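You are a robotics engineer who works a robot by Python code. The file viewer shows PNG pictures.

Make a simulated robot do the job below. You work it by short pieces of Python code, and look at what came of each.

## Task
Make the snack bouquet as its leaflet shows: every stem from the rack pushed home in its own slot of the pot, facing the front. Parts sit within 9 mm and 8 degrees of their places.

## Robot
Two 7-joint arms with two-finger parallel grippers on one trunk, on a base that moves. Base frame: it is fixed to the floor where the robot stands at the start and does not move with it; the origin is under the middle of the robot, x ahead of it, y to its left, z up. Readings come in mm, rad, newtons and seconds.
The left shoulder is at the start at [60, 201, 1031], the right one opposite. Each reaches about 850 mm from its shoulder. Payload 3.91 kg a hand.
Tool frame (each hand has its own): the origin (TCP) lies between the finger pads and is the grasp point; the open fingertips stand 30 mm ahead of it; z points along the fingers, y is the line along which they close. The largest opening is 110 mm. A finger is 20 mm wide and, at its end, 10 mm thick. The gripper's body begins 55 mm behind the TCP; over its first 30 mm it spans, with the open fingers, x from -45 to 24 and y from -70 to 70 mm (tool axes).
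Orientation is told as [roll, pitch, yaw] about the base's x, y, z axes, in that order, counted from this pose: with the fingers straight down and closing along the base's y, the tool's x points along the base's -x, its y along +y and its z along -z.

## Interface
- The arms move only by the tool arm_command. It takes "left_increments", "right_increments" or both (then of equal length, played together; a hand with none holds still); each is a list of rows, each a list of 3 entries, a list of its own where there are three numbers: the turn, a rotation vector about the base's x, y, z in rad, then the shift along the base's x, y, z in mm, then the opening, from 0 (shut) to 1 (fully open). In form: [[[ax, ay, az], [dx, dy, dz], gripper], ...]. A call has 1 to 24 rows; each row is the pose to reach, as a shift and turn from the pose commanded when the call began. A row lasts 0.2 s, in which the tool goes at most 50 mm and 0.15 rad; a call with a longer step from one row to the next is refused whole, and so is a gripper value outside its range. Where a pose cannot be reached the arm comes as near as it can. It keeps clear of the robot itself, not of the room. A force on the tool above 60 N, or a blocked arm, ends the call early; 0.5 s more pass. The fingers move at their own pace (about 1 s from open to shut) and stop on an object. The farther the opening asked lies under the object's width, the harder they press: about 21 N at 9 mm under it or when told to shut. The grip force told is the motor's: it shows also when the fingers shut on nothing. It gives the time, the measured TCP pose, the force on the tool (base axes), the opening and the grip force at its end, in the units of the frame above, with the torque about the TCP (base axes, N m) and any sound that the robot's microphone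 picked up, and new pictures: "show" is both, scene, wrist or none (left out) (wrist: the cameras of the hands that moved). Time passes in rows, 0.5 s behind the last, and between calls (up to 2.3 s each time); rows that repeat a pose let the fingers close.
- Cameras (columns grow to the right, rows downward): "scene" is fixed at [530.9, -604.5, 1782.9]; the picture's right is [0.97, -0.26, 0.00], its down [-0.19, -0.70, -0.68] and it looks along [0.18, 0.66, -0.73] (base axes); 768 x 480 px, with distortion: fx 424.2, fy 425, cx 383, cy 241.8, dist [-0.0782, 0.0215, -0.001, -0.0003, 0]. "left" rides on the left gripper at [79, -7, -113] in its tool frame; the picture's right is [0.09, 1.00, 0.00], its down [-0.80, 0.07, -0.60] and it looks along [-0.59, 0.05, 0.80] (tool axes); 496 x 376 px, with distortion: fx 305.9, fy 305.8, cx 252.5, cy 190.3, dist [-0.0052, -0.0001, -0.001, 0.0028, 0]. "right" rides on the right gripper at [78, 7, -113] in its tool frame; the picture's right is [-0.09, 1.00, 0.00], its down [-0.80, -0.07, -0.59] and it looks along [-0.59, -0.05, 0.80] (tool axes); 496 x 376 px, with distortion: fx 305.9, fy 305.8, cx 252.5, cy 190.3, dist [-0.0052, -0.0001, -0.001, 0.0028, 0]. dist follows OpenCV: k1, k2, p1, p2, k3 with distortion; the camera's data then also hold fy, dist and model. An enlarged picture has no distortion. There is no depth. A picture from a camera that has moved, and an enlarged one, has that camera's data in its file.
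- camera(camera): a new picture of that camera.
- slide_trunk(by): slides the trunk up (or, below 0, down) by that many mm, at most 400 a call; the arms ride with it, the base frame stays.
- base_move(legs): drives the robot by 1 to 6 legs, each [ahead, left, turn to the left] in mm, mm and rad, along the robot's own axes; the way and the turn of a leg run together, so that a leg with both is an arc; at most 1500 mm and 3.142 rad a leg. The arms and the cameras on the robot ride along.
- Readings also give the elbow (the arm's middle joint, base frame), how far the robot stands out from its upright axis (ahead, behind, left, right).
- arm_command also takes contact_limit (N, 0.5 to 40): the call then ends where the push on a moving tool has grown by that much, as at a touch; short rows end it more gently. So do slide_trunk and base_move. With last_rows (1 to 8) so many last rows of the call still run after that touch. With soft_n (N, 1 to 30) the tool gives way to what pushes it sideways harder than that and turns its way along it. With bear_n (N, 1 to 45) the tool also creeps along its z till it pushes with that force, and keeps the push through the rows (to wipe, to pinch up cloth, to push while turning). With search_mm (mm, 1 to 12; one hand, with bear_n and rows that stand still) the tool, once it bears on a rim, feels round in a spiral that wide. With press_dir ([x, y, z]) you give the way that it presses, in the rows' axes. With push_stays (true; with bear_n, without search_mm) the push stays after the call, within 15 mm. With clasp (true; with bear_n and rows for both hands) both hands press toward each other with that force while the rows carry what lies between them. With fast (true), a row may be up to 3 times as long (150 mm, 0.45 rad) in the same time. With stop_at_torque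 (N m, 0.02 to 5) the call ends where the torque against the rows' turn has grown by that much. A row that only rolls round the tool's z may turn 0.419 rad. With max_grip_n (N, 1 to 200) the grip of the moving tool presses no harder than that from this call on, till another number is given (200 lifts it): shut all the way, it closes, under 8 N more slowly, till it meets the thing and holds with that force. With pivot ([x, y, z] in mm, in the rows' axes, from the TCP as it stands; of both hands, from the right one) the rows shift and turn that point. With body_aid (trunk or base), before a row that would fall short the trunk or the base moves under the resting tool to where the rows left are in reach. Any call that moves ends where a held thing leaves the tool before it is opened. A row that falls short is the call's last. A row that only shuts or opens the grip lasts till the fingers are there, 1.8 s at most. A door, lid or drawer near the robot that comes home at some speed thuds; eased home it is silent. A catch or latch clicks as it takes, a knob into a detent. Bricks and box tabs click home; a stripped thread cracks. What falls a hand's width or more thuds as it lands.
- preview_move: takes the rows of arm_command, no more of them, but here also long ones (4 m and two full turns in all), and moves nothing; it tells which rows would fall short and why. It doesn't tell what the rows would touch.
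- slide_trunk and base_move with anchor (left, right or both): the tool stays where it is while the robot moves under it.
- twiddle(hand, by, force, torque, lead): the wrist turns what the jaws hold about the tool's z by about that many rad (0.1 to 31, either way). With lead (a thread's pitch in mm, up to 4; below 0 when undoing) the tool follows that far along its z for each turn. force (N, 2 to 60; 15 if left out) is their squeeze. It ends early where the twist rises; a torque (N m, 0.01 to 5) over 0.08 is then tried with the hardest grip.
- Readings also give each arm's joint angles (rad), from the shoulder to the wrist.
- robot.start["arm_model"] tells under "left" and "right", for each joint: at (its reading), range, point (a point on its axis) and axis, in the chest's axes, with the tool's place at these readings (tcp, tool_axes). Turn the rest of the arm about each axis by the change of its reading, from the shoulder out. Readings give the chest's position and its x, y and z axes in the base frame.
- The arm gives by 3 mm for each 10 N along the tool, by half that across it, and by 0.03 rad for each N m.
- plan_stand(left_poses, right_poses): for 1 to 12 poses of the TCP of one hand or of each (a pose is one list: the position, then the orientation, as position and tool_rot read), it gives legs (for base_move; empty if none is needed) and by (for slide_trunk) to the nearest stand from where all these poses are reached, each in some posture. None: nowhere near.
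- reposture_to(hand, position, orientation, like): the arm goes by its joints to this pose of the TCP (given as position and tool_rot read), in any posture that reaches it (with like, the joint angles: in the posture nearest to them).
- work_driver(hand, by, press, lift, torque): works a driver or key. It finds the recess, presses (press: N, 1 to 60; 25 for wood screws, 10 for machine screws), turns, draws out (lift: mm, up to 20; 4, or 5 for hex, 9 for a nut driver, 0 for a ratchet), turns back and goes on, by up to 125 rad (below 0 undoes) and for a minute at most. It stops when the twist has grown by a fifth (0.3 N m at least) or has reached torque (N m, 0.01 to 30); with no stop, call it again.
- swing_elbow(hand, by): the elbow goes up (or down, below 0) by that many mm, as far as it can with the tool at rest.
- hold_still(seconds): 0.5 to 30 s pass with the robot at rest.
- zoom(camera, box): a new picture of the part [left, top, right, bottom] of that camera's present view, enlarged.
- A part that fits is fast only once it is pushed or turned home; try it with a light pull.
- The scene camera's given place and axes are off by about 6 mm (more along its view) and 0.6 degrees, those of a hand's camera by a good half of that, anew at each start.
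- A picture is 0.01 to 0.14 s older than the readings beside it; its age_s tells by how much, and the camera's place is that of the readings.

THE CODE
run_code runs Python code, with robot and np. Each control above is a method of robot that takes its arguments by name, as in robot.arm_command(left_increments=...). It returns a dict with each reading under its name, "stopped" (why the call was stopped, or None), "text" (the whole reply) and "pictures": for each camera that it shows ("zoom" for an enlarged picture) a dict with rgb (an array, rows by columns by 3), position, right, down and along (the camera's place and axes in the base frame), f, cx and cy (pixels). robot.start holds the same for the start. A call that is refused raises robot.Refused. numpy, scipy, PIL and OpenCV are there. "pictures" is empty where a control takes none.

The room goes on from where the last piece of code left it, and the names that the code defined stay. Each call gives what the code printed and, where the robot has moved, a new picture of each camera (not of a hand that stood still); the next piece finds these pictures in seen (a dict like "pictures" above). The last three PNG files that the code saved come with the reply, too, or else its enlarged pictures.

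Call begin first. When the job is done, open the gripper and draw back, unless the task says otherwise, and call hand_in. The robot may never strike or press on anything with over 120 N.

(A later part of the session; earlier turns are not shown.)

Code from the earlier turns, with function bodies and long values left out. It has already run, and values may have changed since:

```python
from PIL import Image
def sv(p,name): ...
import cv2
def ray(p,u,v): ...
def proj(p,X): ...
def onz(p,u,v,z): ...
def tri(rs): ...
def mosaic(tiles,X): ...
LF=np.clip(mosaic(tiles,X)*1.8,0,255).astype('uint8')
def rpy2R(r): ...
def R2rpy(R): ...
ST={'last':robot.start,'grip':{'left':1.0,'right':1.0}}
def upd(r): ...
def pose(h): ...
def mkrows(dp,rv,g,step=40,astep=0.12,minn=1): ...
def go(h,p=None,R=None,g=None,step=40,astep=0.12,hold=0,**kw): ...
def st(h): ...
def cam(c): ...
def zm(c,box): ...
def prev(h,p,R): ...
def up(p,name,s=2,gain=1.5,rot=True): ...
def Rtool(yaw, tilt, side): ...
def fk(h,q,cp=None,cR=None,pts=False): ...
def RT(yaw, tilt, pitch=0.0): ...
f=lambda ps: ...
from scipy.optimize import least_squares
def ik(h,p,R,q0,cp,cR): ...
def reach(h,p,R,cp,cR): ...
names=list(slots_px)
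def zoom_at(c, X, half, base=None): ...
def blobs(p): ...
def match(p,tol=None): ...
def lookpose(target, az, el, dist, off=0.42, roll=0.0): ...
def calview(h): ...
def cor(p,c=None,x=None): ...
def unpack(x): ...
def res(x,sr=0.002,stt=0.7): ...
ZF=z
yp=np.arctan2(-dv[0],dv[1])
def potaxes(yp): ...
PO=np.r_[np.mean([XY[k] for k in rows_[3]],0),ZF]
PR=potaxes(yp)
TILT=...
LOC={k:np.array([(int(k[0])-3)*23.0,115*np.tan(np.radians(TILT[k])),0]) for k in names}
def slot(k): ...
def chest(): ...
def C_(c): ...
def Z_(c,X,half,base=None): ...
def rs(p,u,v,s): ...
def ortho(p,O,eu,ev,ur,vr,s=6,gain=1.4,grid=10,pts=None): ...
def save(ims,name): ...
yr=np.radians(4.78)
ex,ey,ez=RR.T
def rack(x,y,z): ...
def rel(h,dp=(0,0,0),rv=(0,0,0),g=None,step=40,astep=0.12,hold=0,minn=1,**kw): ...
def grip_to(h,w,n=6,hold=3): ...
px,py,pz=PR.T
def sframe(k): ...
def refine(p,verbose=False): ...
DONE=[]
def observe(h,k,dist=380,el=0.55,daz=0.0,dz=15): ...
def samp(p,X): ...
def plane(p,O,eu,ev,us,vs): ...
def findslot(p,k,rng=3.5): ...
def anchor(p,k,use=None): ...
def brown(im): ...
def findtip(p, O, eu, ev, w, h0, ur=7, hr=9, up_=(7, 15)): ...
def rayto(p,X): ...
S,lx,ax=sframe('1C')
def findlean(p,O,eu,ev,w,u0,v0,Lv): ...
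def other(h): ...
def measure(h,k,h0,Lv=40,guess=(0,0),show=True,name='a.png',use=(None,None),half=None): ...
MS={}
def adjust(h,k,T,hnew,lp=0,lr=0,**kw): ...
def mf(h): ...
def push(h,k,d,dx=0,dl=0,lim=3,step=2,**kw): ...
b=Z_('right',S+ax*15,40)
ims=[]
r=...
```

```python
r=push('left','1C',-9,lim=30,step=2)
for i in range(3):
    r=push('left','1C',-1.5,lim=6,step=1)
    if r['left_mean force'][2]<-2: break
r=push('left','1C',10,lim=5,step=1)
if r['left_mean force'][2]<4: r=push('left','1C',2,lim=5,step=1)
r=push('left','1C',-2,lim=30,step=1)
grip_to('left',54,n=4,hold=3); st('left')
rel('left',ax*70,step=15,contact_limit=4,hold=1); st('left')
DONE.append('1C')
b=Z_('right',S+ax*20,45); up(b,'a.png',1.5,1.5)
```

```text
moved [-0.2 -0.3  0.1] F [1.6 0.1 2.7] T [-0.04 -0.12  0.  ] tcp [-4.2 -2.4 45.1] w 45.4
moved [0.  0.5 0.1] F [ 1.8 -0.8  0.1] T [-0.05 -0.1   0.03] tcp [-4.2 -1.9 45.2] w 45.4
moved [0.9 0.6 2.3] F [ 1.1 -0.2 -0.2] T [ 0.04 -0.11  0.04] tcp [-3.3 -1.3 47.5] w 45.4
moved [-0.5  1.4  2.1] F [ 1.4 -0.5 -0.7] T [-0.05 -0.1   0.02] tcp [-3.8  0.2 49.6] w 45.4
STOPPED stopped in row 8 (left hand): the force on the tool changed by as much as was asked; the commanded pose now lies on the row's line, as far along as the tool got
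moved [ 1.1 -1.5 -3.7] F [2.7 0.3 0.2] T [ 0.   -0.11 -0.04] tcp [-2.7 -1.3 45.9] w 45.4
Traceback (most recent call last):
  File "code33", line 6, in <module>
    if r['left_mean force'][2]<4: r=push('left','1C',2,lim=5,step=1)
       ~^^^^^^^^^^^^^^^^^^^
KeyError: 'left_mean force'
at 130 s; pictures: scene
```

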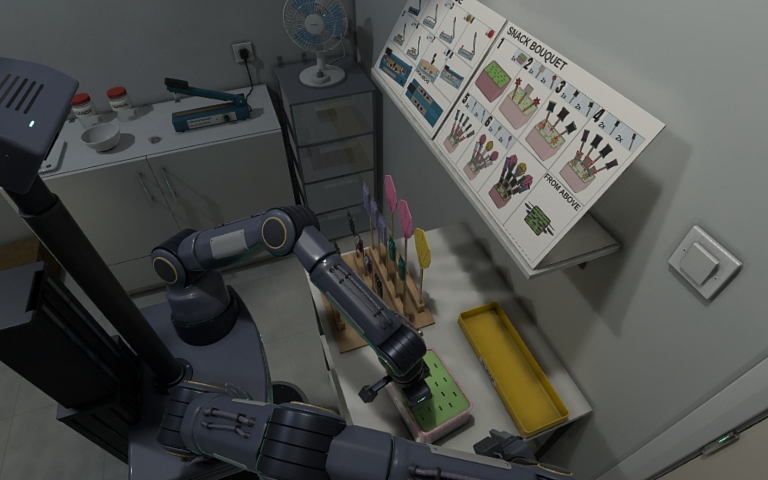

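```python
def FF(h,k):
    S,lx,ax=sframe(k); return np.array([px,lx,ax])@mf(h)
r=push('left','1C',2.5,dx=1.3,lim=10,step=1)
F=FF('left','1C'); print(F)
if F[2]<3: r=push('left','1C',1.5,lim=10,step=1)
grip_to('left',54,n=4,hold=3); st('left')
rel('left',ax*70,step=15,contact_limit=4,hold=1); st('left')
DONE.append('1C')
b=Z_('right',S+ax*20,45); up(b,'a.png',1.5,1.5)
```

```text
moved [-0.8  1.5 -0.9] F [-0.4  1.2  4.9] T [ 0.1   0.06 -0.01] tcp [-3.5  0.2 45. ] w 45.4
[-0.5255  1.3965  4.8   ]
left p [682.3, -243.2, 902.7] rot [0.007, -0.146, 0.224] F [-0.5, 0.9, 0.0] T [0.03, 0.01, 0.03] w 53.9 0.0 q [-0.705, 1.29, 0.37, 0.934, -0.754, 1.257, 1.311] elb [499.6, 11.6, 1189.6]
left p [683.5, -243.4, 970.0] rot [0.007, -0.146, 0.224] F [-0.7, 0.3, 0.1] T [-0.03, 0.01, -0.02] w 53.9 0.1 q [-0.74, 1.218, 0.382, 0.848, -0.71, 1.398, 1.257] elb [489.3, 13.2, 1215.4]
at 138 s; pictures: scene, left, a.png
```

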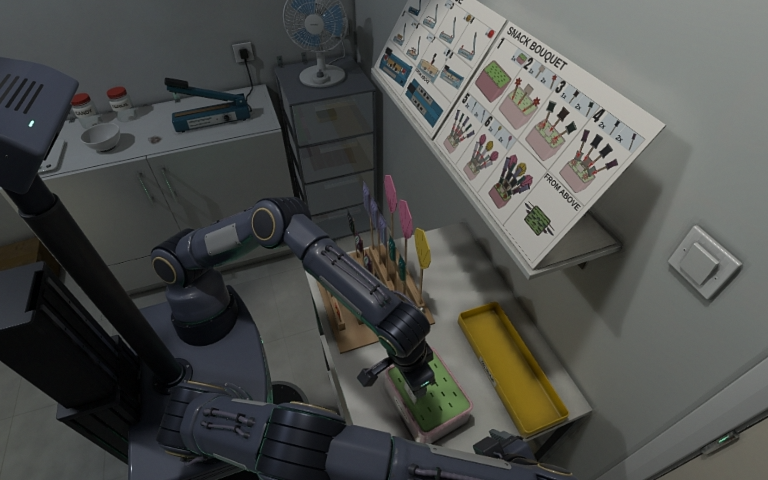

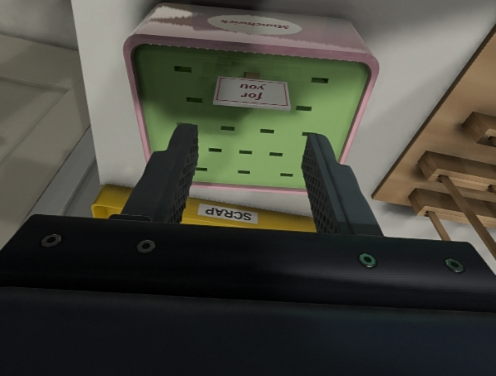

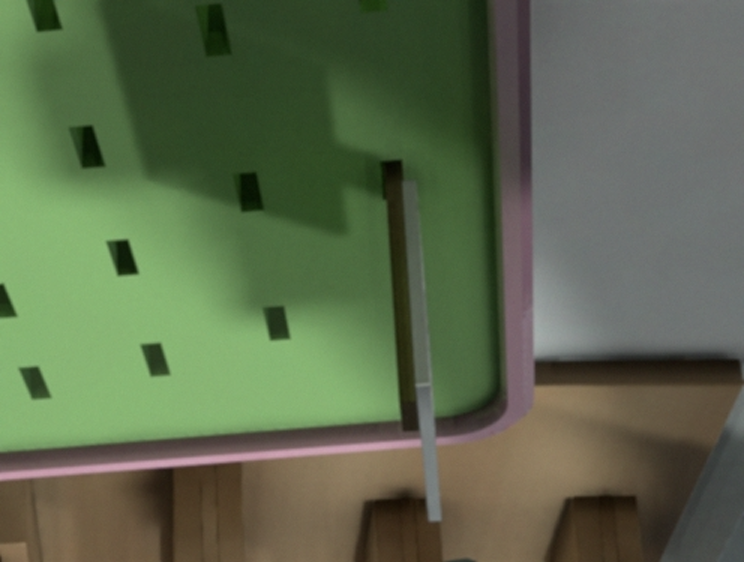

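```python
def inview(p,X,m=6):
    uv=proj(p,X); H,W=p['rgb'].shape[:2]; return bool(np.all((uv[...,0]>m)&(uv[...,0]<W-m)&(uv[...,1]>m)&(uv[...,1]<H-m)))
def anchor(p,k,rng=4.0):
    c=[]
    for j in names:
        if j in DONE or not inview(p,np.array([slot(j)+py*a_+px*b_ for a_ in(-7,7) for b_ in(-3,3)])): continue
        d,q=findslot(p,j,rng)
        if q>0.3: c.append((j,d,float(q),np.linalg.norm(LOC[j]-LOC[k])))
    if not c: return p,np.zeros(2),'none'
    D=np.array([x[1] for x in c]); Q=np.array([min(x[2],1) for x in c])
    sup=[(Q*(np.linalg.norm(D-d,axis=1)<0.7)).sum() for d in D]; m=np.linalg.norm(D-D[int(np.argmax(sup))],axis=1)<0.9
    w=np.array([min(x[2],1)**2/(1+(x[3]/12)**2) for x in c])*m; d=(D*w[:,None]).sum(0)/w.sum()
    p=dict(p); p['position']=p['position']-d[0]*px-d[1]*py
    return p,d,'%d/%d%s'%(m.sum(),len(c),'*' if any(x[0]==k and mm for x,mm in zip(c,m)) else '')
def vframe(p,Tw,lx,ax):
    v=Tw-p['position']; v=v-ax*(v@ax); v/=np.linalg.norm(v); eu=np.cross(v,ax)
    return v,eu,3*abs(eu@px)+10*abs(eu@lx),2*abs(v@lx)+1.5*abs(v@px)
def measure(h,k,h0,Lv=40,guess=(0,0),show=True,name='a.png',ur=7,hr=8,half=None,second=None):
    S,lx,ax=sframe(k); o=second or other(h); half=half or max(42,(h0+Lv)*0.6); Bm=np.array([px,lx,ax])
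    a=Z_(h,S+ax*(h0+Lv)*0.4,max(45,half*0.7)); b=Z_(o,S+ax*(h0+Lv)*0.42,half)
    A,d1,q1=anchor(a,k); B,d2,q2=anchor(b,k)
    T=np.array([guess[0],guess[1],h0],float)
    for it in range(2):
        N=[];c=[];hs=[];qs=[];mk=[]
        for P_ in (B,A):
            O=S+px*T[0]+lx*T[1]; v,eu,w,nr=vframe(P_,O+ax*T[2],lx,ax)
            u,vb,q=findtip(P_,O,eu,ax,w,T[2]-nr*abs((P_['position']-O)@ax/((P_['position']-O)@v)),ur=ur if it==0 else 2,hr=hr+(4 if P_ is A else 0) if it==0 else 5)
            th,ql=findlean(P_,O,eu,ax,w,u,vb,Lv) if it else (0,0)
            X1=O+eu*u+ax*(vb+11); X2=X1+(ax+th*eu)*30; n=np.cross(X1-P_['position'],X2-P_['position']); n/=np.linalg.norm(n)
            N.append(Bm@n); c.append(n@(X1-S)); hs.append((P_['position'],O+eu*u+ax*vb,v,nr)); qs.append((q,ql))
            if it==0 and P_ is B: T[:2]+=(Bm@eu)[:2]*u
        N=np.array(N); c=np.array(c)
        for _ in range(2):
            T[:2]=np.linalg.solve(N[:,:2],c-N[:,2]*T[2]); O=S+px*T[0]+lx*T[1]
            hh=[]
            for C0,X,v,nr in hs:
                t=((O-v*nr-C0)@v)/((X-C0)@v); hh.append((C0+t*(X-C0)-S)@ax)
            T[2]=hh[0]
    d=np.cross(N[0],N[1]); lp,lr=d[0]/d[2],d[1]/d[2]
    print(k,'tip x,l,h',T.round(2),'h2',round(hh[1],1),'lean x,l',np.degrees([lp,lr]).round(1),'q side,own',qs,'anch own',d1.round(1),q1,'side',d2.round(1),q2)
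    if show:
        top=T[2]+Lv; s=min(7,420/(top+10)); ims=[]
        for P_ in (A,B):
            v,eu,w,nr=vframe(P_,O+ax*T[2],lx,ax)
            im=ortho(P_,O,eu,ax,(-22,22),(-10,top),s=s,grid=0,gain=1.7)
            f=lambda u,vv:(int(round((u+22)*s)),int(round((top-vv)*s)))
            cv2.drawMarker(im,f(0,T[2]),(255,0,0),cv2.MARKER_CROSS,12,1)
            th=(lp*px+lr*lx)@eu
            for vv in np.arange(T[2]+8,top,6):
                for sg in(-1,1): cv2.circle(im,f(sg*w/2+th*(vv-T[2]),vv),1,(255,255,0),-1)
            hl=11.1/np.cos(np.radians(TILT[k]))/2
            for a_ in(-1,1):
                for b_ in(-1,1):
                    X=S+py*hl*a_+px*1.9*b_; C0=P_['position']; X=C0+(X-C0)*((O-C0)@v)/((X-C0)@v); cv2.circle(im,f((X-O)@eu,(X-O)@ax),1,(0,255,255),-1)
            ims.append(im)
        MS['ims']=ims; save(ims,name)
    MS['last']=(A,B); return T,lp,lr
HAND={}
def hover(h,G,off,w,pt,up_=50):
    R=RT(yr,0,pt); Pg=G-off*R[:,2]; HAND[h]=dict(G=G,Pg=Pg,R=R,w=w,pt=pt,off=off)
    go(h,Pg+[0,0,up_],R,g=(w+14)/110,hold=2); st(h)
def take(h,lift=45):
    H=HAND[h]; r=go(h,H['Pg'],H['R'],step=10,contact_limit=3.5,hold=2)
    if r['stopped']: st(h); return False
    r=grip_to(h,H['w']-13); st(h); print('meanF',r[h+'_mean force'])
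    p,R=pose(h); H['tip']=H['R'].T@(np.r_[H['G'][:2]+H.get('sx',3)*ex[:2],789.5]-H['Pg']); H['wg']=r[h+'_width']
    r=rel(h,[0,0,lift],step=8,contact_limit=5,hold=1); st(h); return not r['stopped']
def tippose(h,k,hh,dx=0,dl=0):
    S,lx,ax=sframe(k); H=HAND[h]; R=RT(yp,np.radians(TILT[k]),H['pt']); return S+ax*hh+px*dx+lx*dl-R@H['tip'],R
go('left',[570,-20,1010],RT(yr,0,0.1))
hover('left',rack(-2,0,865),17.5,37,np.radians(6))
a=Z_('left',rack(-2,0,865),45); save([ortho(a,rack(-3,0,0),-ey,ez,(-45,45),(810,900),s=6)],'a.png')
```

```text
left p [567.1, 112.2, 931.1] rot [0.0, -0.099, 0.086] F [-0.1, -0.3, -0.8] T [0.0, 0.01, 0.0] w 51.0 0.0 q [0.005, 0.382, 0.387, 2.098, -0.698, 0.85, 0.845] elb [353.0, 269.4, 1326.2]
at 141 s; pictures: scene, left, a.png
```

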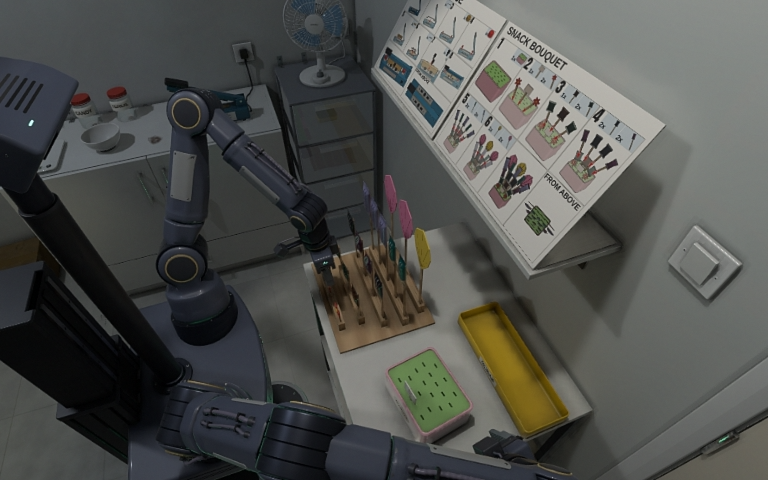

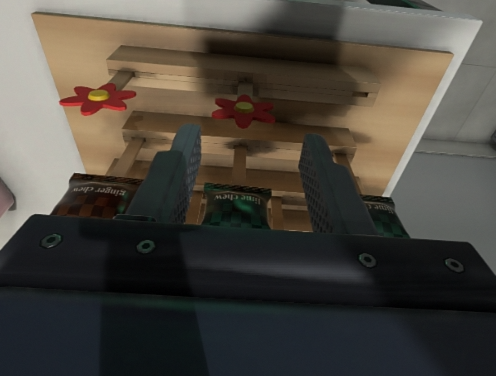

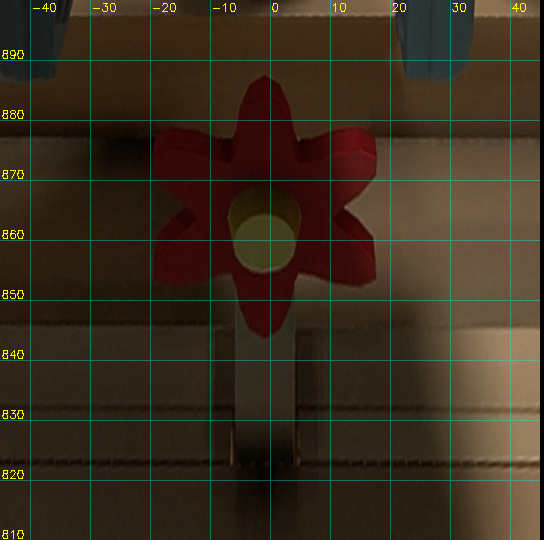

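```python
HAND['left']['Pg']+=0.6*ey; HAND['left']['G']+=0.6*ey
if take('left'):
    rel('left',[-5,0,70])
    p,R=observe('right','1L',daz=0.22,dist=400); print(p,reach('right',p,R,*chest())); go('right',p,R)
    p,R=tippose('left','1L',25); print(p,reach('left',p,R,*chest()))
    go('left',[590,-40,1000],R)
    go('left',tippose('left','1L',60)[0],R); go('left',p,R,hold=2); st('left')
    T,lp,lr=measure('left','1L',25,Lv=42)
```

```text
left p [565.2, 107.2, 885.6] rot [0.002, -0.108, 0.086] F [-0.6, -0.2, -0.2] T [-0.03, 0.04, -0.03] w 35.4 20.4 q [-0.038, 0.497, 0.302, 2.143, -0.845, 0.709, 0.983] elb [389.6, 262.8, 1313.9]
meanF [-0.13, -0.03, 0.02]
left p [566.7, 109.1, 929.3] rot [0.001, -0.106, 0.083] F [0.8, 0.5, 0.3] T [0.02, 0.01, 0.01] w 35.7 20.3 q [-0.023, 0.391, 0.367, 2.105, -0.714, 0.829, 0.869] elb [359.5, 265.3, 1327.6]
[ 765.1723 -380.1157 1031.6809] 610.9077462250403
[ 659.1166 -151.1996  965.8832] 460.41543538133374
left p [656.9, -151.9, 967.0] rot [-0.411, -0.099, 0.272] F [-0.1, -0.1, -0.2] T [0.05, 0.01, 0.02] w 35.7 20.1 q [-0.401, 0.803, 0.422, 1.592, -0.579, 0.716, 1.237] elb [462.3, 165.3, 1283.6]
1L tip x,l,h [ 2.51  1.3  17.75] h2 13.0 lean x,l [-1.2 -0.1] q side,own [((0.06, 1.41), 0.41), ((1.29, 0.79), 0.62)] anch own [-0.3 -0.7] 4/4* side [-1.5 -0.6] 3/3*
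at 154 s; pictures: scene, right, left, a.png
```

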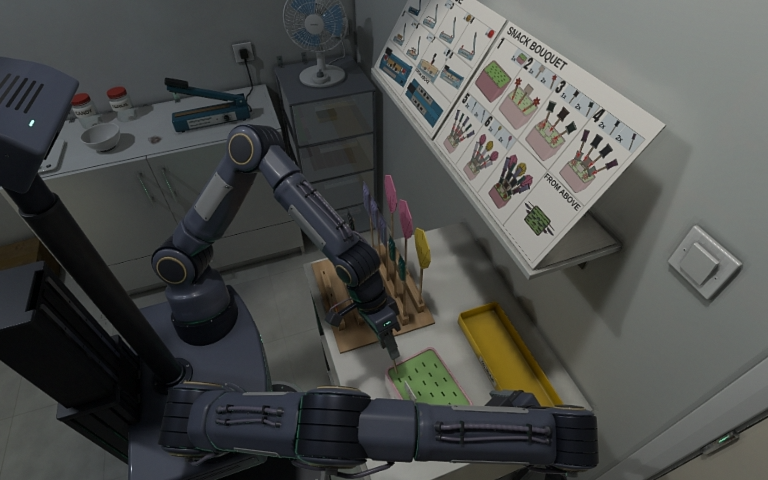

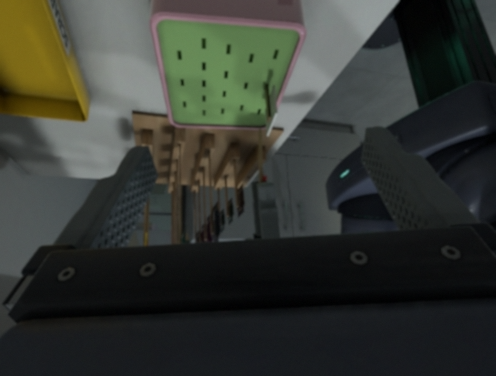

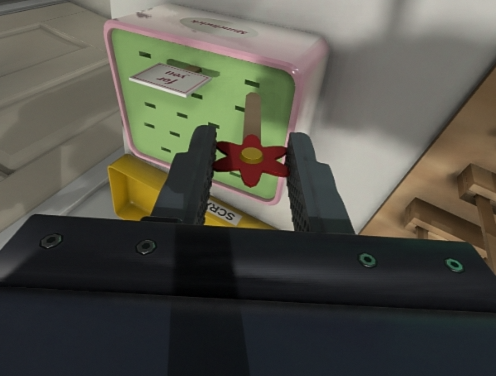

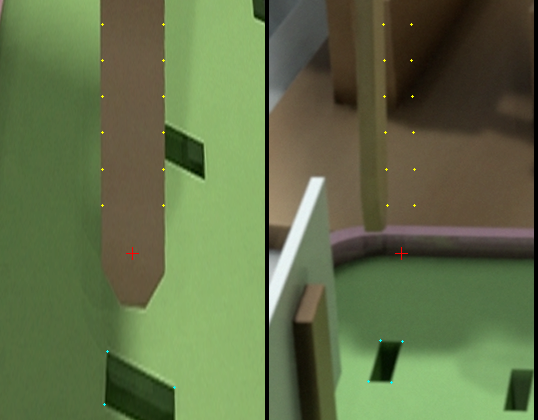

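```python
def own_measure(h,k,h0,guess=(0,0),ur=7,hr=12):
    # own camera only; height h0 taken from the arm's reading
    S,lx,ax=sframe(k); A,d,q=anchor(Z_(h,S+ax*(h0*.5+8),45),k)
    O=S+px*(guess[0]-1.5)+lx*guess[1]; u,v,qq=findtip(A,O,lx,ax,10,h0,ur=ur,hr=hr)
    th,ql=findlean(A,O,lx,ax,10,u,v,40)
    X=O+lx*u+ax*v; C0=A['position']; t=(h0-(C0-S)@ax)/((X-C0)@ax); X=C0+t*(X-C0)+1.5*px
    T=np.array([(X-S)@px,(X-S)@lx,h0]); print(k,'own: tip',T.round(2),'lean l',np.degrees(th).round(1),qq,ql,d.round(1),q); MS['own']=A
    return T,th
def htip(h,k):
    S,lx,ax=sframe(k); p,R=pose(h); return np.array([px,lx,ax])@(p+R@HAND[h]['tip']-S)
def take(h,lift=45):
    H=HAND[h]; r=go(h,H['Pg'],H['R'],step=10,contact_limit=3.5,hold=2)
    if r['stopped']: st(h); return False
    e=H['Pg']-pose(h)[0]
    if np.linalg.norm(e)>1.3: rel(h,e*0.7,hold=2)
    r=grip_to(h,H['w']-13); st(h); print('meanF',r[h+'_mean force'],'err',(pose(h)[0]-H['Pg']).round(1))
    p,R=pose(h); t=R.T@(np.r_[H['G'][:2]+H.get('sx',3)*ex[:2],789.5]-p); t[1]=0; H['tip']=t; H['wg']=r[h+'_width']
    r=rel(h,[0,0,lift],step=8,contact_limit=5,hold=1); st(h); return not r['stopped']
HAND['left']['tip'][2]+=3
print(htip('left','1L'))
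T,lr=own_measure('left','1L',htip('left','1L')[2])
p,R=observe('right','1L',daz=0.22,dist=400,el=0.75); print(reach('right',p,R,*chest()),p)
p,R=observe('right','1L',daz=0.2,dist=390,el=0.72); print(reach('right',p,R,*chest()),p); go('right',p,R); st('right')
adjust('left','1L',T,9)
T,lp,lr=measure('left','1L',9,Lv=42,ur=4,hr=5)
```

```text
[-1.7351 -1.3175 22.9929]
1L own: tip [-2.42  1.09 22.99] lean l 0.2 (1.41, 1.04) 0.74 [-0.3 -0.7] 4/4*
580.2120942461771 [ 749.4646 -347.5945 1070.5921]
573.8899386489634 [ 745.6093 -347.6243 1058.6338]
right p [748.0, -347.3, 1057.9] rot [0.0, -0.422, 1.999] F [0.0, -0.1, -0.2] T [0.0, 0.0, 0.03] w 109.8 0.1 q [0.239, 0.602, -0.049, 0.981, 0.038, 1.703, -2.162] elb [477.6, -369.6, 1276.5]
1L tip x,l,h [ 0.65 -0.27 10.28] h2 10.4 lean x,l [-1.3  0. ] q side,own [((0.7, 0.81), 0.71), ((1.35, 1.03), 0.72)] anch own [0.5 1.7] 3/3* side [-1.3  0.5] 3/3*
at 156 s; pictures: scene, right, left, a.png
```

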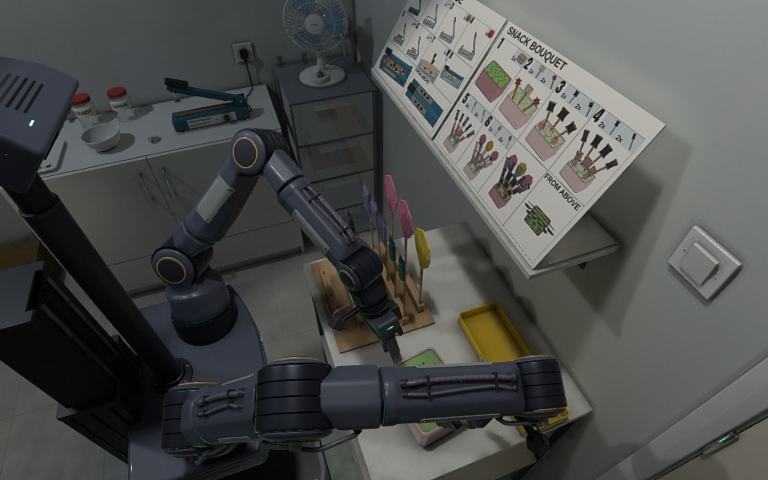

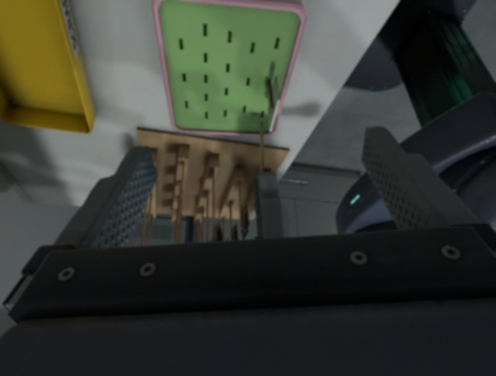

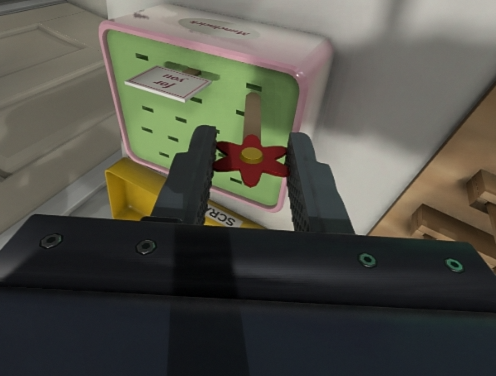

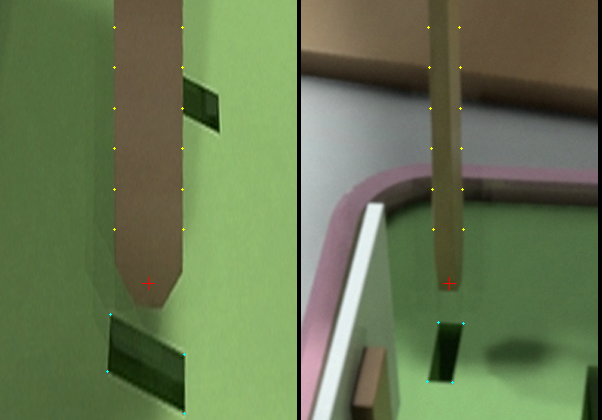

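```python
def settip(h,k,T):
    S,lx,ax=sframe(k); p,R=pose(h); HAND[h]['tip']=R.T@(S+px*T[0]+lx*T[1]+ax*T[2]-p)
def servo(h,k,T,lp=0,lr=0,Lv=42,n=6,**kw):
    hh=min(T[2],9)
    for i in range(n):
        if i>0 and abs(T[0])<0.3 and abs(T[1])<1.0 and T[2]<7.5: break
        hh=max(4.5,min(hh,T[2])-1.5); gain=1 if i==0 else 0.7
        Tq=np.array([T[0]*gain,T[1]*gain,T[2]])
        adjust(h,k,Tq,hh,lp if i==0 else 0,lr if i==0 else 0)
        T,lp,lr=measure(h,k,hh,Lv=Lv,ur=4,hr=4,**kw)
        if max(abs(T[0]),abs(T[1]))>4: print('far off'); return T,False
    settip(h,k,T); return T,abs(T[0])<0.45 and abs(T[1])<1.5
def push(h,k,d,dx=0,dl=0,lim=3,step=2,quiet=False,**kw):
    S,lx,ax=sframe(k); B=np.array([px,lx,ax])
    rows=mkrows(-ax*d+px*dx+lx*dl,np.zeros(3),ST['grip'][h],step); rows+=[rows[-1]]*3
    r=upd(robot.arm_command(**{h+'_increments':rows},contact_limit=lim,**kw))
    F=B@np.array(r[h+'_mean force']) if h+'_mean force' in r else FF(h,k)
    t=htip(h,k)
    if not quiet: print('  tip',t.round(1),'F',F.round(1),'T',(B@np.array(r[h+'_ft_torque'])).round(2),'w',r[h+'_width'],'STOP' if r['stopped'] else '', r['stopped'] if r['stopped'] and 'as much as was asked' not in r['stopped'] else '')
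    return r,F,t
def insert(h,k,T,gain=0.6):
    r,F,t=push(h,k,T[2]+5,dx=-T[0]*0.5,dl=-T[1]*0.5,lim=2.5,step=1.5)
    if r['stopped'] or F[2]>1.5:
        print('blocked at the mouth'); push(h,k,-7,lim=20); return False
    db=lambda f:np.clip(np.sign(f)*max(abs(f)-0.25,0)*gain*1.4,-1.5,1.5)
    for i in range(14):
        d=np.clip(t[2]+40,2,8)
        r,F,t=push(h,k,d,dx=db(F[0]),dl=db(F[1]),lim=5 if d>2 else 8,step=2 if d>2 else 1)
        if F[2]>5.5 or (r['stopped'] and t[2]>-37): break
    ok=F[2]>5.5 and t[2]<-39.5
    print('seated' if ok else 'NOT seated',t.round(1),F.round(1)); return ok
def release(h,k,gap=7,back=75):
    S,lx,ax=sframe(k); F=FF(h,k)
    push(h,k,-max(F[2]-2.5,0)*0.4,dx=np.clip(F[0]*0.6,-1.5,1.5),dl=np.clip(F[1]*0.6,-1.5,1.5),lim=30,quiet=True)
    grip_to(h,HAND[h]['wg']+gap+1,n=4,hold=3); print('open',ST['last'][h+'_width'],FF(h,k).round(1))
    r=rel(h,ax*back,step=10,contact_limit=3,hold=1); DONE.append(k); return not r['stopped']
T,ok=servo('left','1L',T,lp,0)
if ok: ok=insert('left','1L',T)
S,lx,ax=sframe('1L'); b=Z_('right',S+ax*25,45); up(b,'b.png',1.5,1.5)
```

```text
1L tip x,l,h [0.46 0.46 8.28] h2 8.3 lean x,l [-0.1 -0.1] q side,own [((0.84, 0.78), 0.71), ((1.36, 1.03), 0.73)] anch own [0.  0.4] 3/3* side [-1.3  0.5] 3/3*
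1L tip x,l,h [0.88 0.31 5.02] h2 5.4 lean x,l [-0.3 -0.4] q side,own [((0.76, 0.77), 0.72), ((1.32, 1.11), 0.71)] anch own [-0.7  1.3] 3/3* side [-1.3  0.5] 3/3*
1L tip x,l,h [-0.16  0.59  4.1 ] h2 4.5 lean x,l [-0.1 -0.3] q side,own [((0.77, 0.77), 0.73), ((1.33, 1.27), 0.71)] anch own [0.1 0.7] 3/3* side [-1.3  0.6] 3/3*
  tip [ 2.1  2.3 -4.3] F [-0.9 -0.3 -0.1] T [-0.01  0.04  0.01] w 35.7 STOP 
blocked at the mouth
  tip [1.8 1.7 1.2] F [ 0.2  0.  -0.5] T [-0.02 -0.01  0.03] w 35.7
at 163 s; pictures: scene, left, a.png, b.png
```

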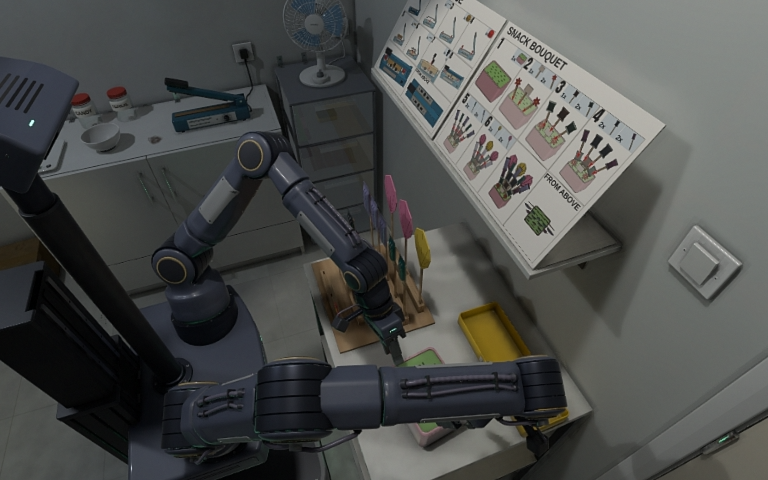

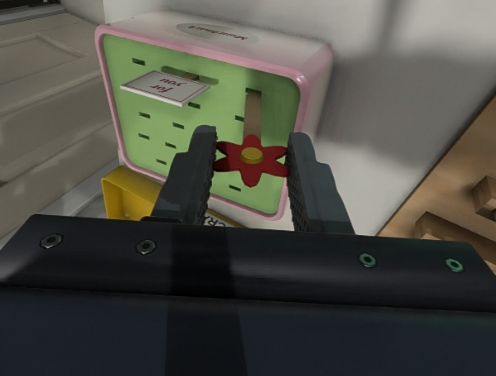

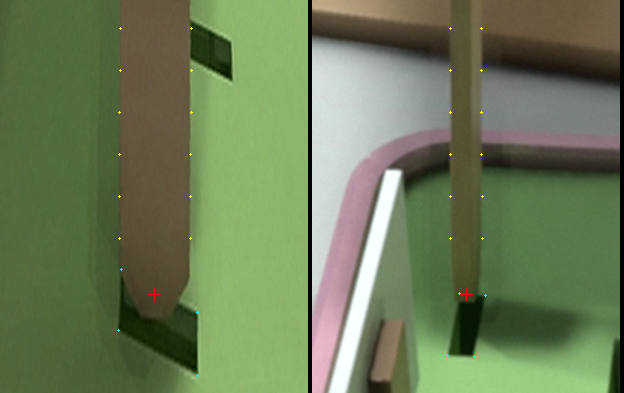

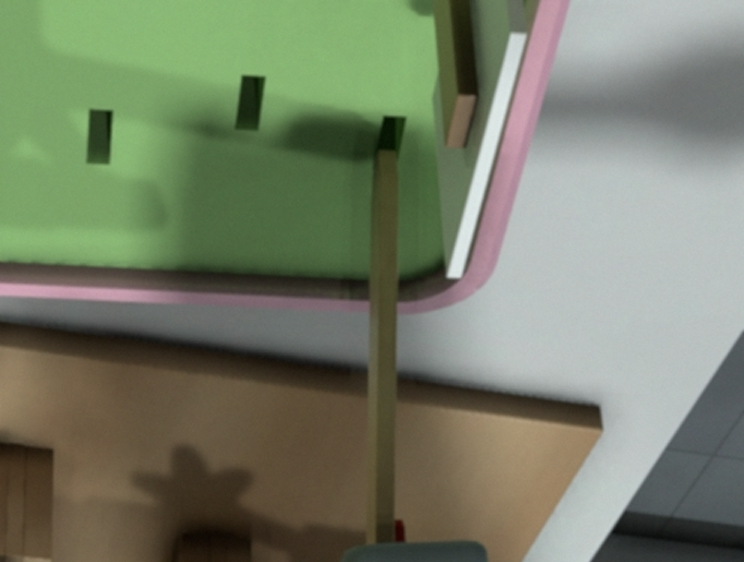

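```python
def insert(h,k,T,gain=0.6):
    r,F,t=push(h,k,T[2]+5,dx=-T[0]*0.5,dl=-T[1]*0.5,lim=4,step=1.5)
    if (r['stopped'] and t[2]>-3) or F[2]>2:
        print('blocked at the mouth'); push(h,k,-7,lim=20); return False
    return deepen(h,k,F,t,gain)
def deepen(h,k,F,t,gain=0.6):
    db=lambda f:np.clip(np.sign(f)*max(abs(f)-0.25,0)*gain*1.4,-1.5,1.5)
    ns=0
    for i in range(16):
        d=np.clip(t[2]+40,2,8)
        r,F,t=push(h,k,d,dx=db(F[0]),dl=db(F[1]),lim=6 if d>2 else 9,step=2 if d>2 else 1)
        ns+=bool(r['stopped'])
        if F[2]>5.5 or ns>1 or np.abs(F[:2]).max()>5: break
    ok=F[2]>5.5 and t[2]<-39.5
    print('seated' if ok else 'NOT seated',t.round(1),F.round(1)); return ok
push('left','1L',-4,lim=10)
T,lp,lr=measure('left','1L',7,Lv=42,ur=4,hr=5)
T,ok=servo('left','1L',T)
if ok: ok=insert('left','1L',T)
S,lx,ax=sframe('1L'); b=Z_('right',S+ax*25,45); up(b,'b.png',1.5,1.5)
```

```text
tip [2.1 0.6 6.2] F [ 0.3 -0.1 -0. ] T [ 0.02 -0.01 -0.01] w 35.7  
1L tip x,l,h [-0.25 -0.02  6.24] h2 6.3 lean x,l [ 0.3 -0.1] q side,own [((0.77, 0.69), 0.71), ((1.34, 1.13), 0.74)] anch own [-0.   0.2] 3/3* side [-1.3  0.5] 3/3*
1L tip x,l,h [0.23 0.85 4.33] h2 5.0 lean x,l [ 0.3 -0.2] q side,own [((0.73, 0.73), 0.72), ((1.31, 1.12), 0.73)] anch own [0.7 1.4] 3/3* side [-1.2  0.5] 2/2
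  tip [-0.4 -2.2 -4.4] F [-0.7  0.2 -0.6] T [0.02 0.13 0.04] w 35.7  
  tip [  0.3  -1.7 -13.1] F [-0.8  0.6  0.5] T [0.08 0.11 0.03] w 35.7  
  tip [ -1.7   0.4 -20.8] F [-0.2  0.1  0.1] T [-0.02  0.01 -0.01] w 35.7  
  tip [ -1.5  -0.2 -30. ] F [ 0.1  0.1 -0.1] T [-0.01 -0.04  0.  ] w 35.7  
  tip [ -1.   -0.  -36.3] F [0.1 0.  0.1] T [-0.   -0.01 -0.02] w 35.7  
  tip [ -1.2  -1.7 -41.6] F [-0.  -0.1  0.2] T [-0.02 -0.02  0.06] w 35.7  
  tip [ -1.2  -0.2 -43.4] F [ 0.2 -0.1 -0.1] T [-0.01 -0.01  0.03] w 35.7  
  tip [ -1.7  -0.1 -44.3] F [-0.1 -0.1  0. ] T [ 0.   -0.01  0.03] w 35.7  
  tip [ -1.9   0.2 -46.4] F [ 0.2  0.2 -0.1] T [ 0.   -0.    0.01] w 35.7  
  tip [ -2.1  -0.7 -48.5] F [0.2 0.1 0.2] T [ 0.01 -0.   -0.02] w 35.7  
  tip [ -1.4  -1.  -49.1] F [ 0.  -0.3 -0. ] T [-0.01  0.01  0.04] w 35.7  
  tip [ -0.6  -0.9 -52.9] F [0.6 2.4 1.3] T [ 0.1  -0.04  0.  ] w 35.7  
  tip [ -0.8  -0.8 -53.2] F [-0.5 -0.3  3.8] T [0.02 0.06 0.01] w 35.7  
  tip [ -0.1  -1.6 -52.9] F [-0.5 -0.8  5.4] T [-0.1   0.06  0.04] w 35.7  
  tip [  0.   -1.5 -53. ] F [-0.3 -0.2 10.6] T [ 0.04 -0.08 -0.02] w 35.7  
seated [  0.   -1.5 -53. ] [-0.3 -0.2 10.6]
at 187 s; pictures: scene, left, a.png, b.png
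```

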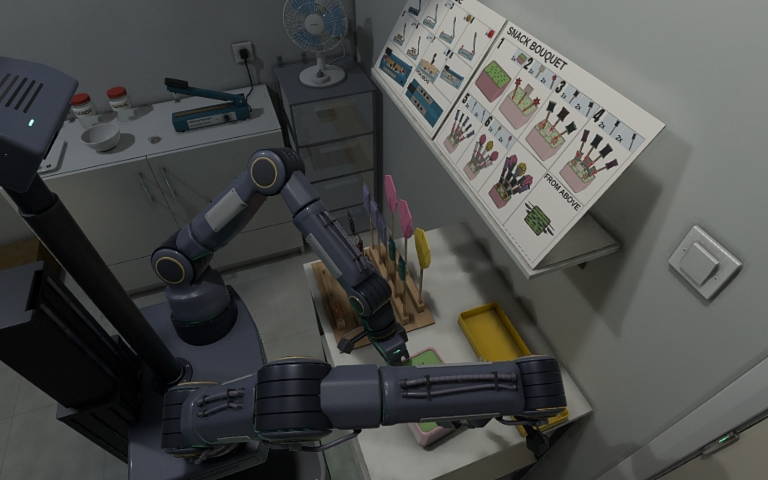

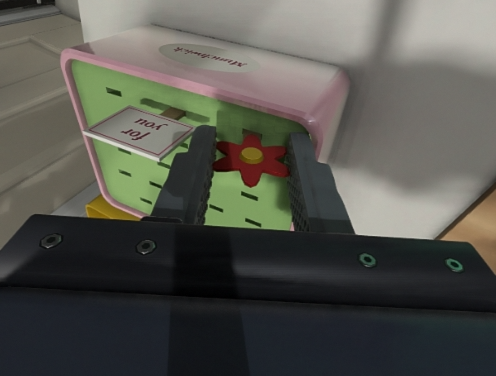

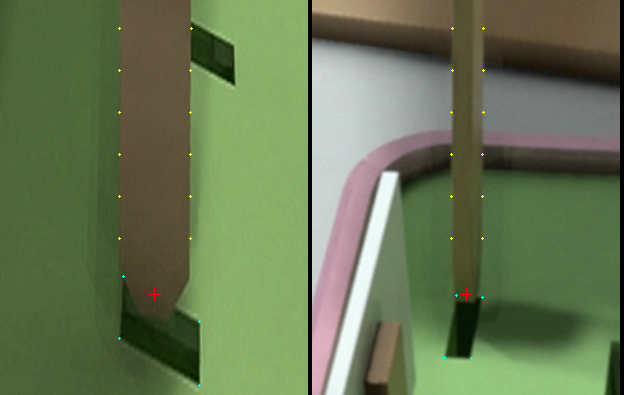

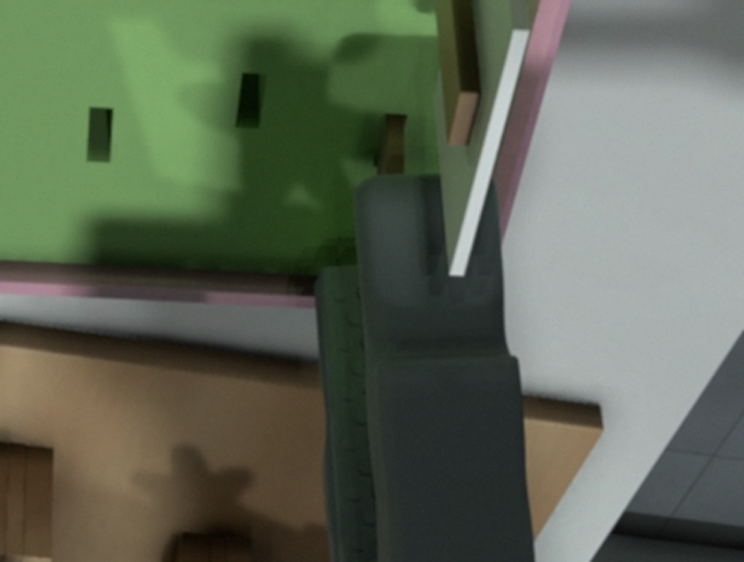

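```python
print(HAND['left']['tip'], FF('left','1L'))
S,lx,ax=sframe('1L'); A,d,q=anchor(Z_('left',S+ax*12,45),'1L'); print(d,q)
save([ortho(A,S-4.5*px,-lx,ax,(-40,40),(-20,55),s=8,grid=5,gain=1.8)],'a.png')
Image.fromarray(cv2.resize(LF[440:640,1070:1460],None,fx=4,fy=4,interpolation=cv2.INTER_CUBIC)).save('b.png')
Image.fromarray(cv2.resize(LF[310:580,540:1010],None,fx=3,fy=3,interpolation=cv2.INTER_CUBIC)).save('c.png')
```

```text
[ 5.8156  1.1791 97.1703] [ 0.9853 -0.0499 10.7772]
[0.7795 0.5736] 4/4
at 188 s; pictures: scene, a.png, b.png, c.png
```

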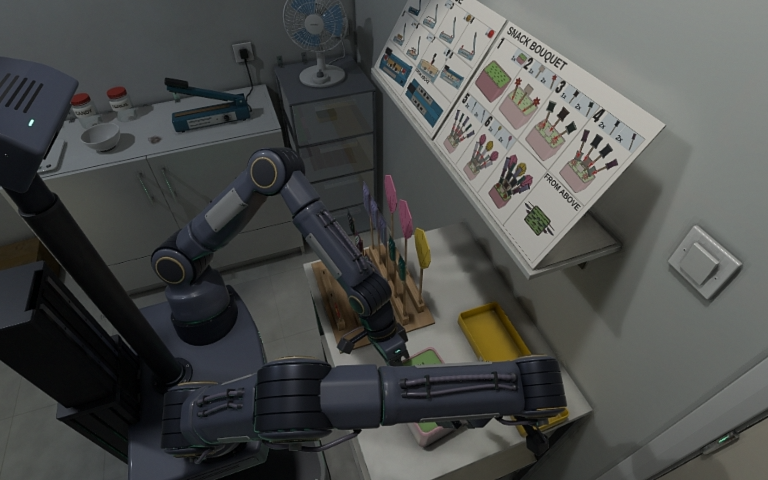

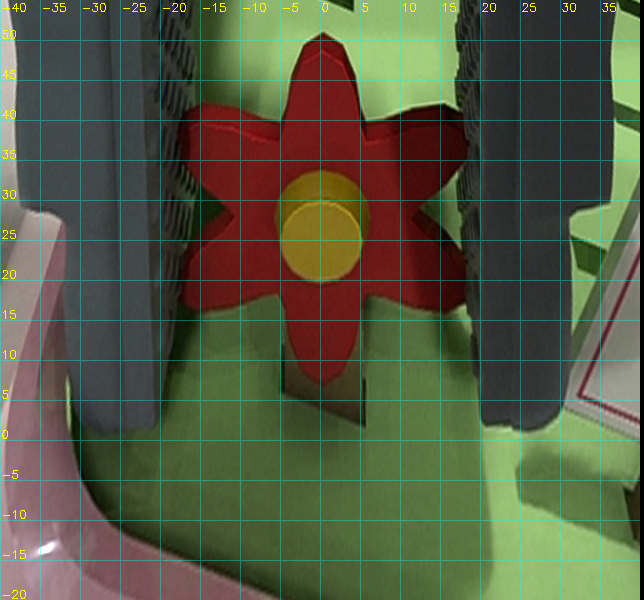

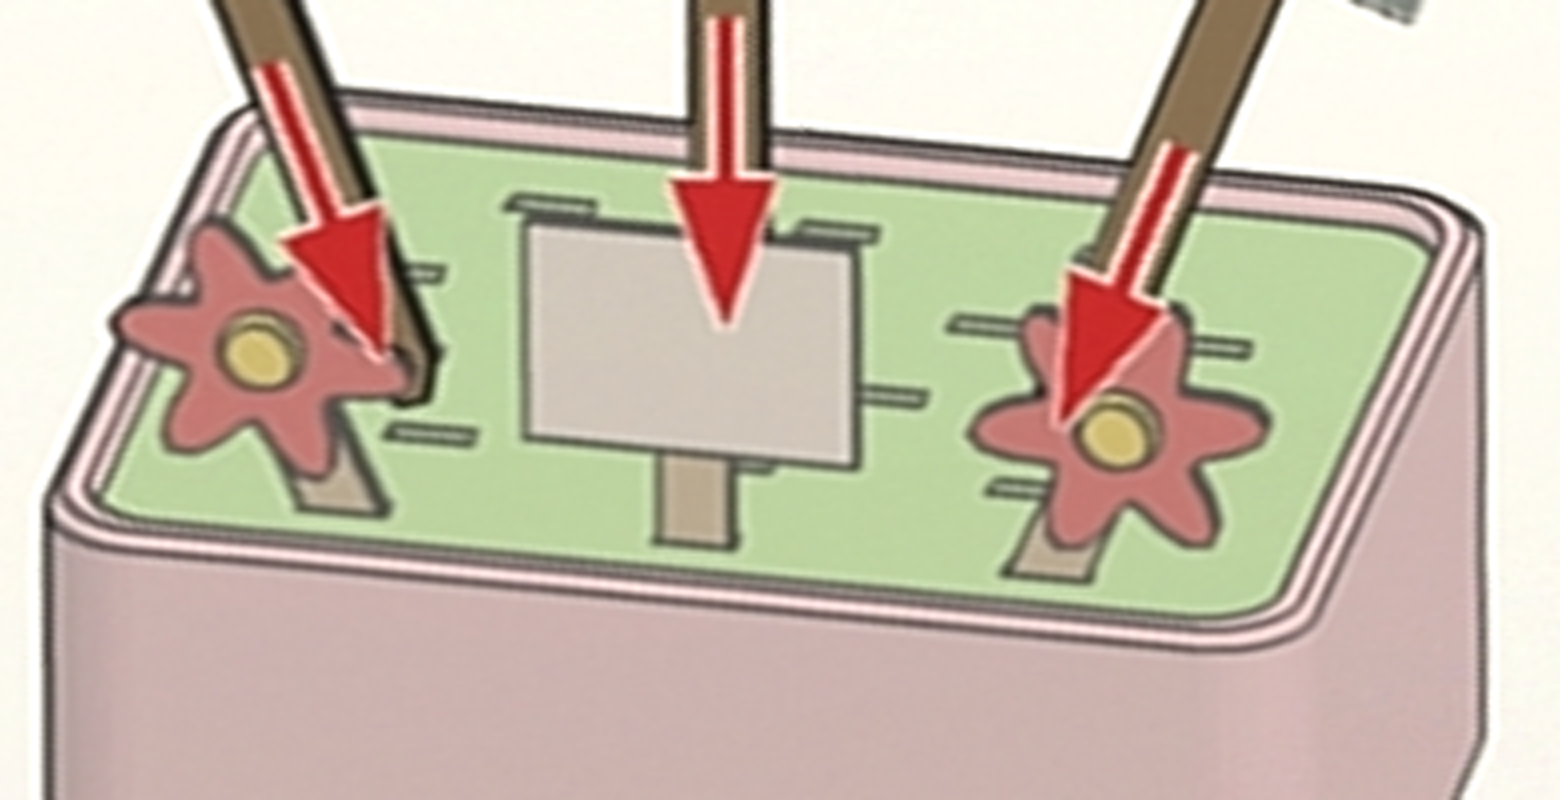

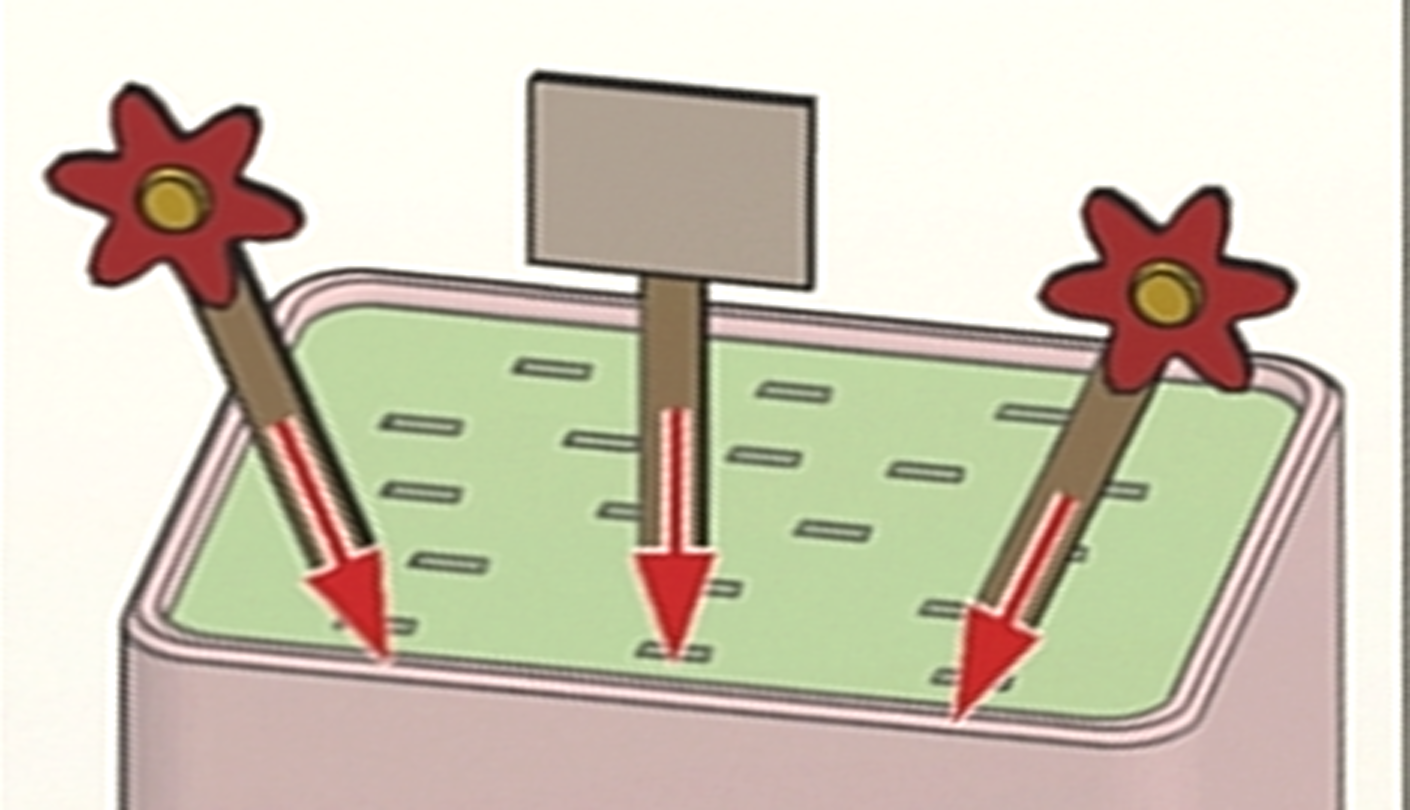

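```python
release('left','1L',gap=6)
go('left',[560,60,1120],RT(yr,0,0.15)); go('left',[520,300,1130],RT(yr,0,0.15))
go('right',[660,-300,1100],rpy2R([0,-0.2,0.9]))
go('right',[575,-100,1050],RT(yr,0,0.1)); st('right')
hover('right',rack(-2,-85.3,865),17.5,37,np.radians(6))
a=Z_('right',rack(-2,-85,865),45); save([ortho(a,rack(-3,0,0),-ey,ez,(85-45,85+45),(810,900),s=6)],'a.png')
```

```text
open 40.9 [ 0.5 -4.4  2.5]
STOPPED stopped in row 1 (left hand): the force on the tool changed by as much as was asked; the commanded pose now lies on the row's line, as far along as the tool got
right p [578.5, -102.0, 1047.4] rot [0.006, -0.093, 0.083] F [0.4, 0.2, -0.6] T [0.0, 0.02, 0.03] w 109.8 0.0 q [-0.532, 0.243, 0.04, 1.876, -0.384, 1.161, 0.745] elb [351.3, -316.6, 1358.1]
right p [572.0, 25.5, 934.1] rot [-0.003, -0.108, 0.083] F [0.5, -0.1, -0.1] T [-0.02, -0.03, -0.02] w 51.4 0.0 q [-0.707, 0.674, 0.038, 1.82, -0.478, 0.867, 1.084] elb [433.0, -197.1, 1327.0]
at 205 s; pictures: scene, right, left, a.png
```

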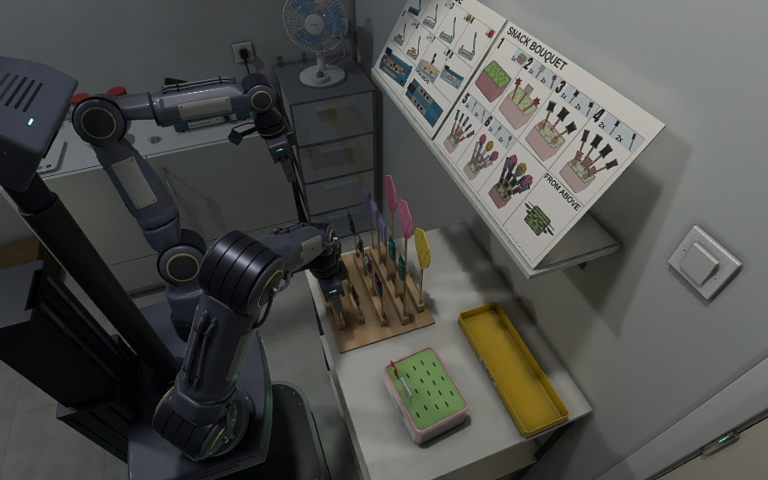

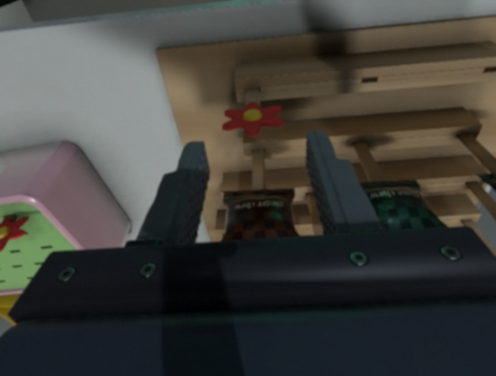

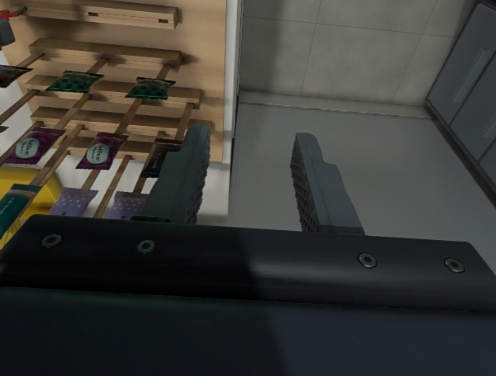

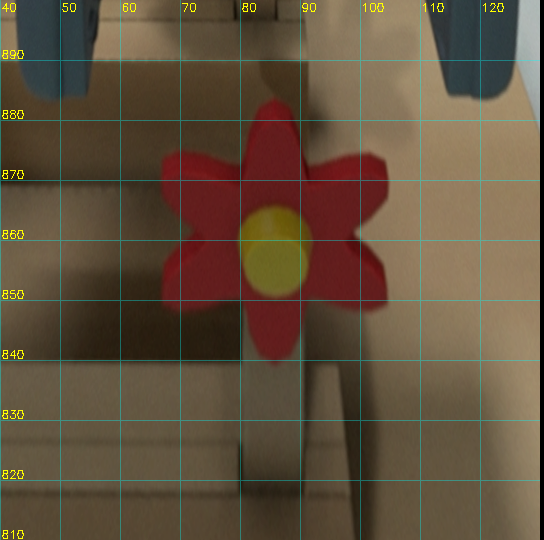

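```python
def locate(p,verbose=True):
    global PO,PR,yp,px,py,pz
    b=blobs(p); W=np.array([onz(p,u,v,ZF)[:2] for u,v,_ in b]); ks=[k for k in names if k not in DONE]
    Lc=np.array([LOC[k][:2] for k in ks]); best=None
    for a in np.radians(np.arange(-6,6.1,1)):
        Q=(potaxes(yp+a)[:2,:2]@Lc.T).T+PO[:2]
        for i in range(len(Q)):
            for w in W:
                s=w-Q[i]
                if np.linalg.norm(s)>14: continue
                D=np.linalg.norm(Q[:,None]+s-W[None],axis=2); c=np.minimum(D.min(1),2).sum()
                if best is None or c<best[0]: best=(c,a,s,D)
    c,a,s,D=best; m=D.min(1)<1.5; obs=W[D.argmin(1)][m]
    f=lambda x:((potaxes(x[2])[:2,:2]@Lc[m].T).T+x[:2]-obs).ravel()
    r=least_squares(f,np.r_[PO[:2]+s,yp+a],loss='soft_l1',f_scale=0.15)
    print('pot',r.x[:2].round(2),np.degrees(r.x[2]).round(2),'shift',(r.x[:2]-PO[:2]).round(2),np.degrees(r.x[2]-yp).round(2),'n',m.sum(),'rms',np.sqrt((r.fun**2).mean()).round(2))
    return r.x
def setpot(x):
    global PO,PR,yp,px,py,pz
    PO=np.r_[x[:2],ZF]; yp=x[2]; PR=potaxes(yp); px,py,pz=PR.T
z=Z_('scene',PO,80); up(z,'a.png',1.5,1.6); x=locate(z)
```

```text
pot [ 725.59 -226.31] 10.53 shift [-4.64  5.69] -2.65 n 16 rms 0.05
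at 205 s; pictures: a.png
```

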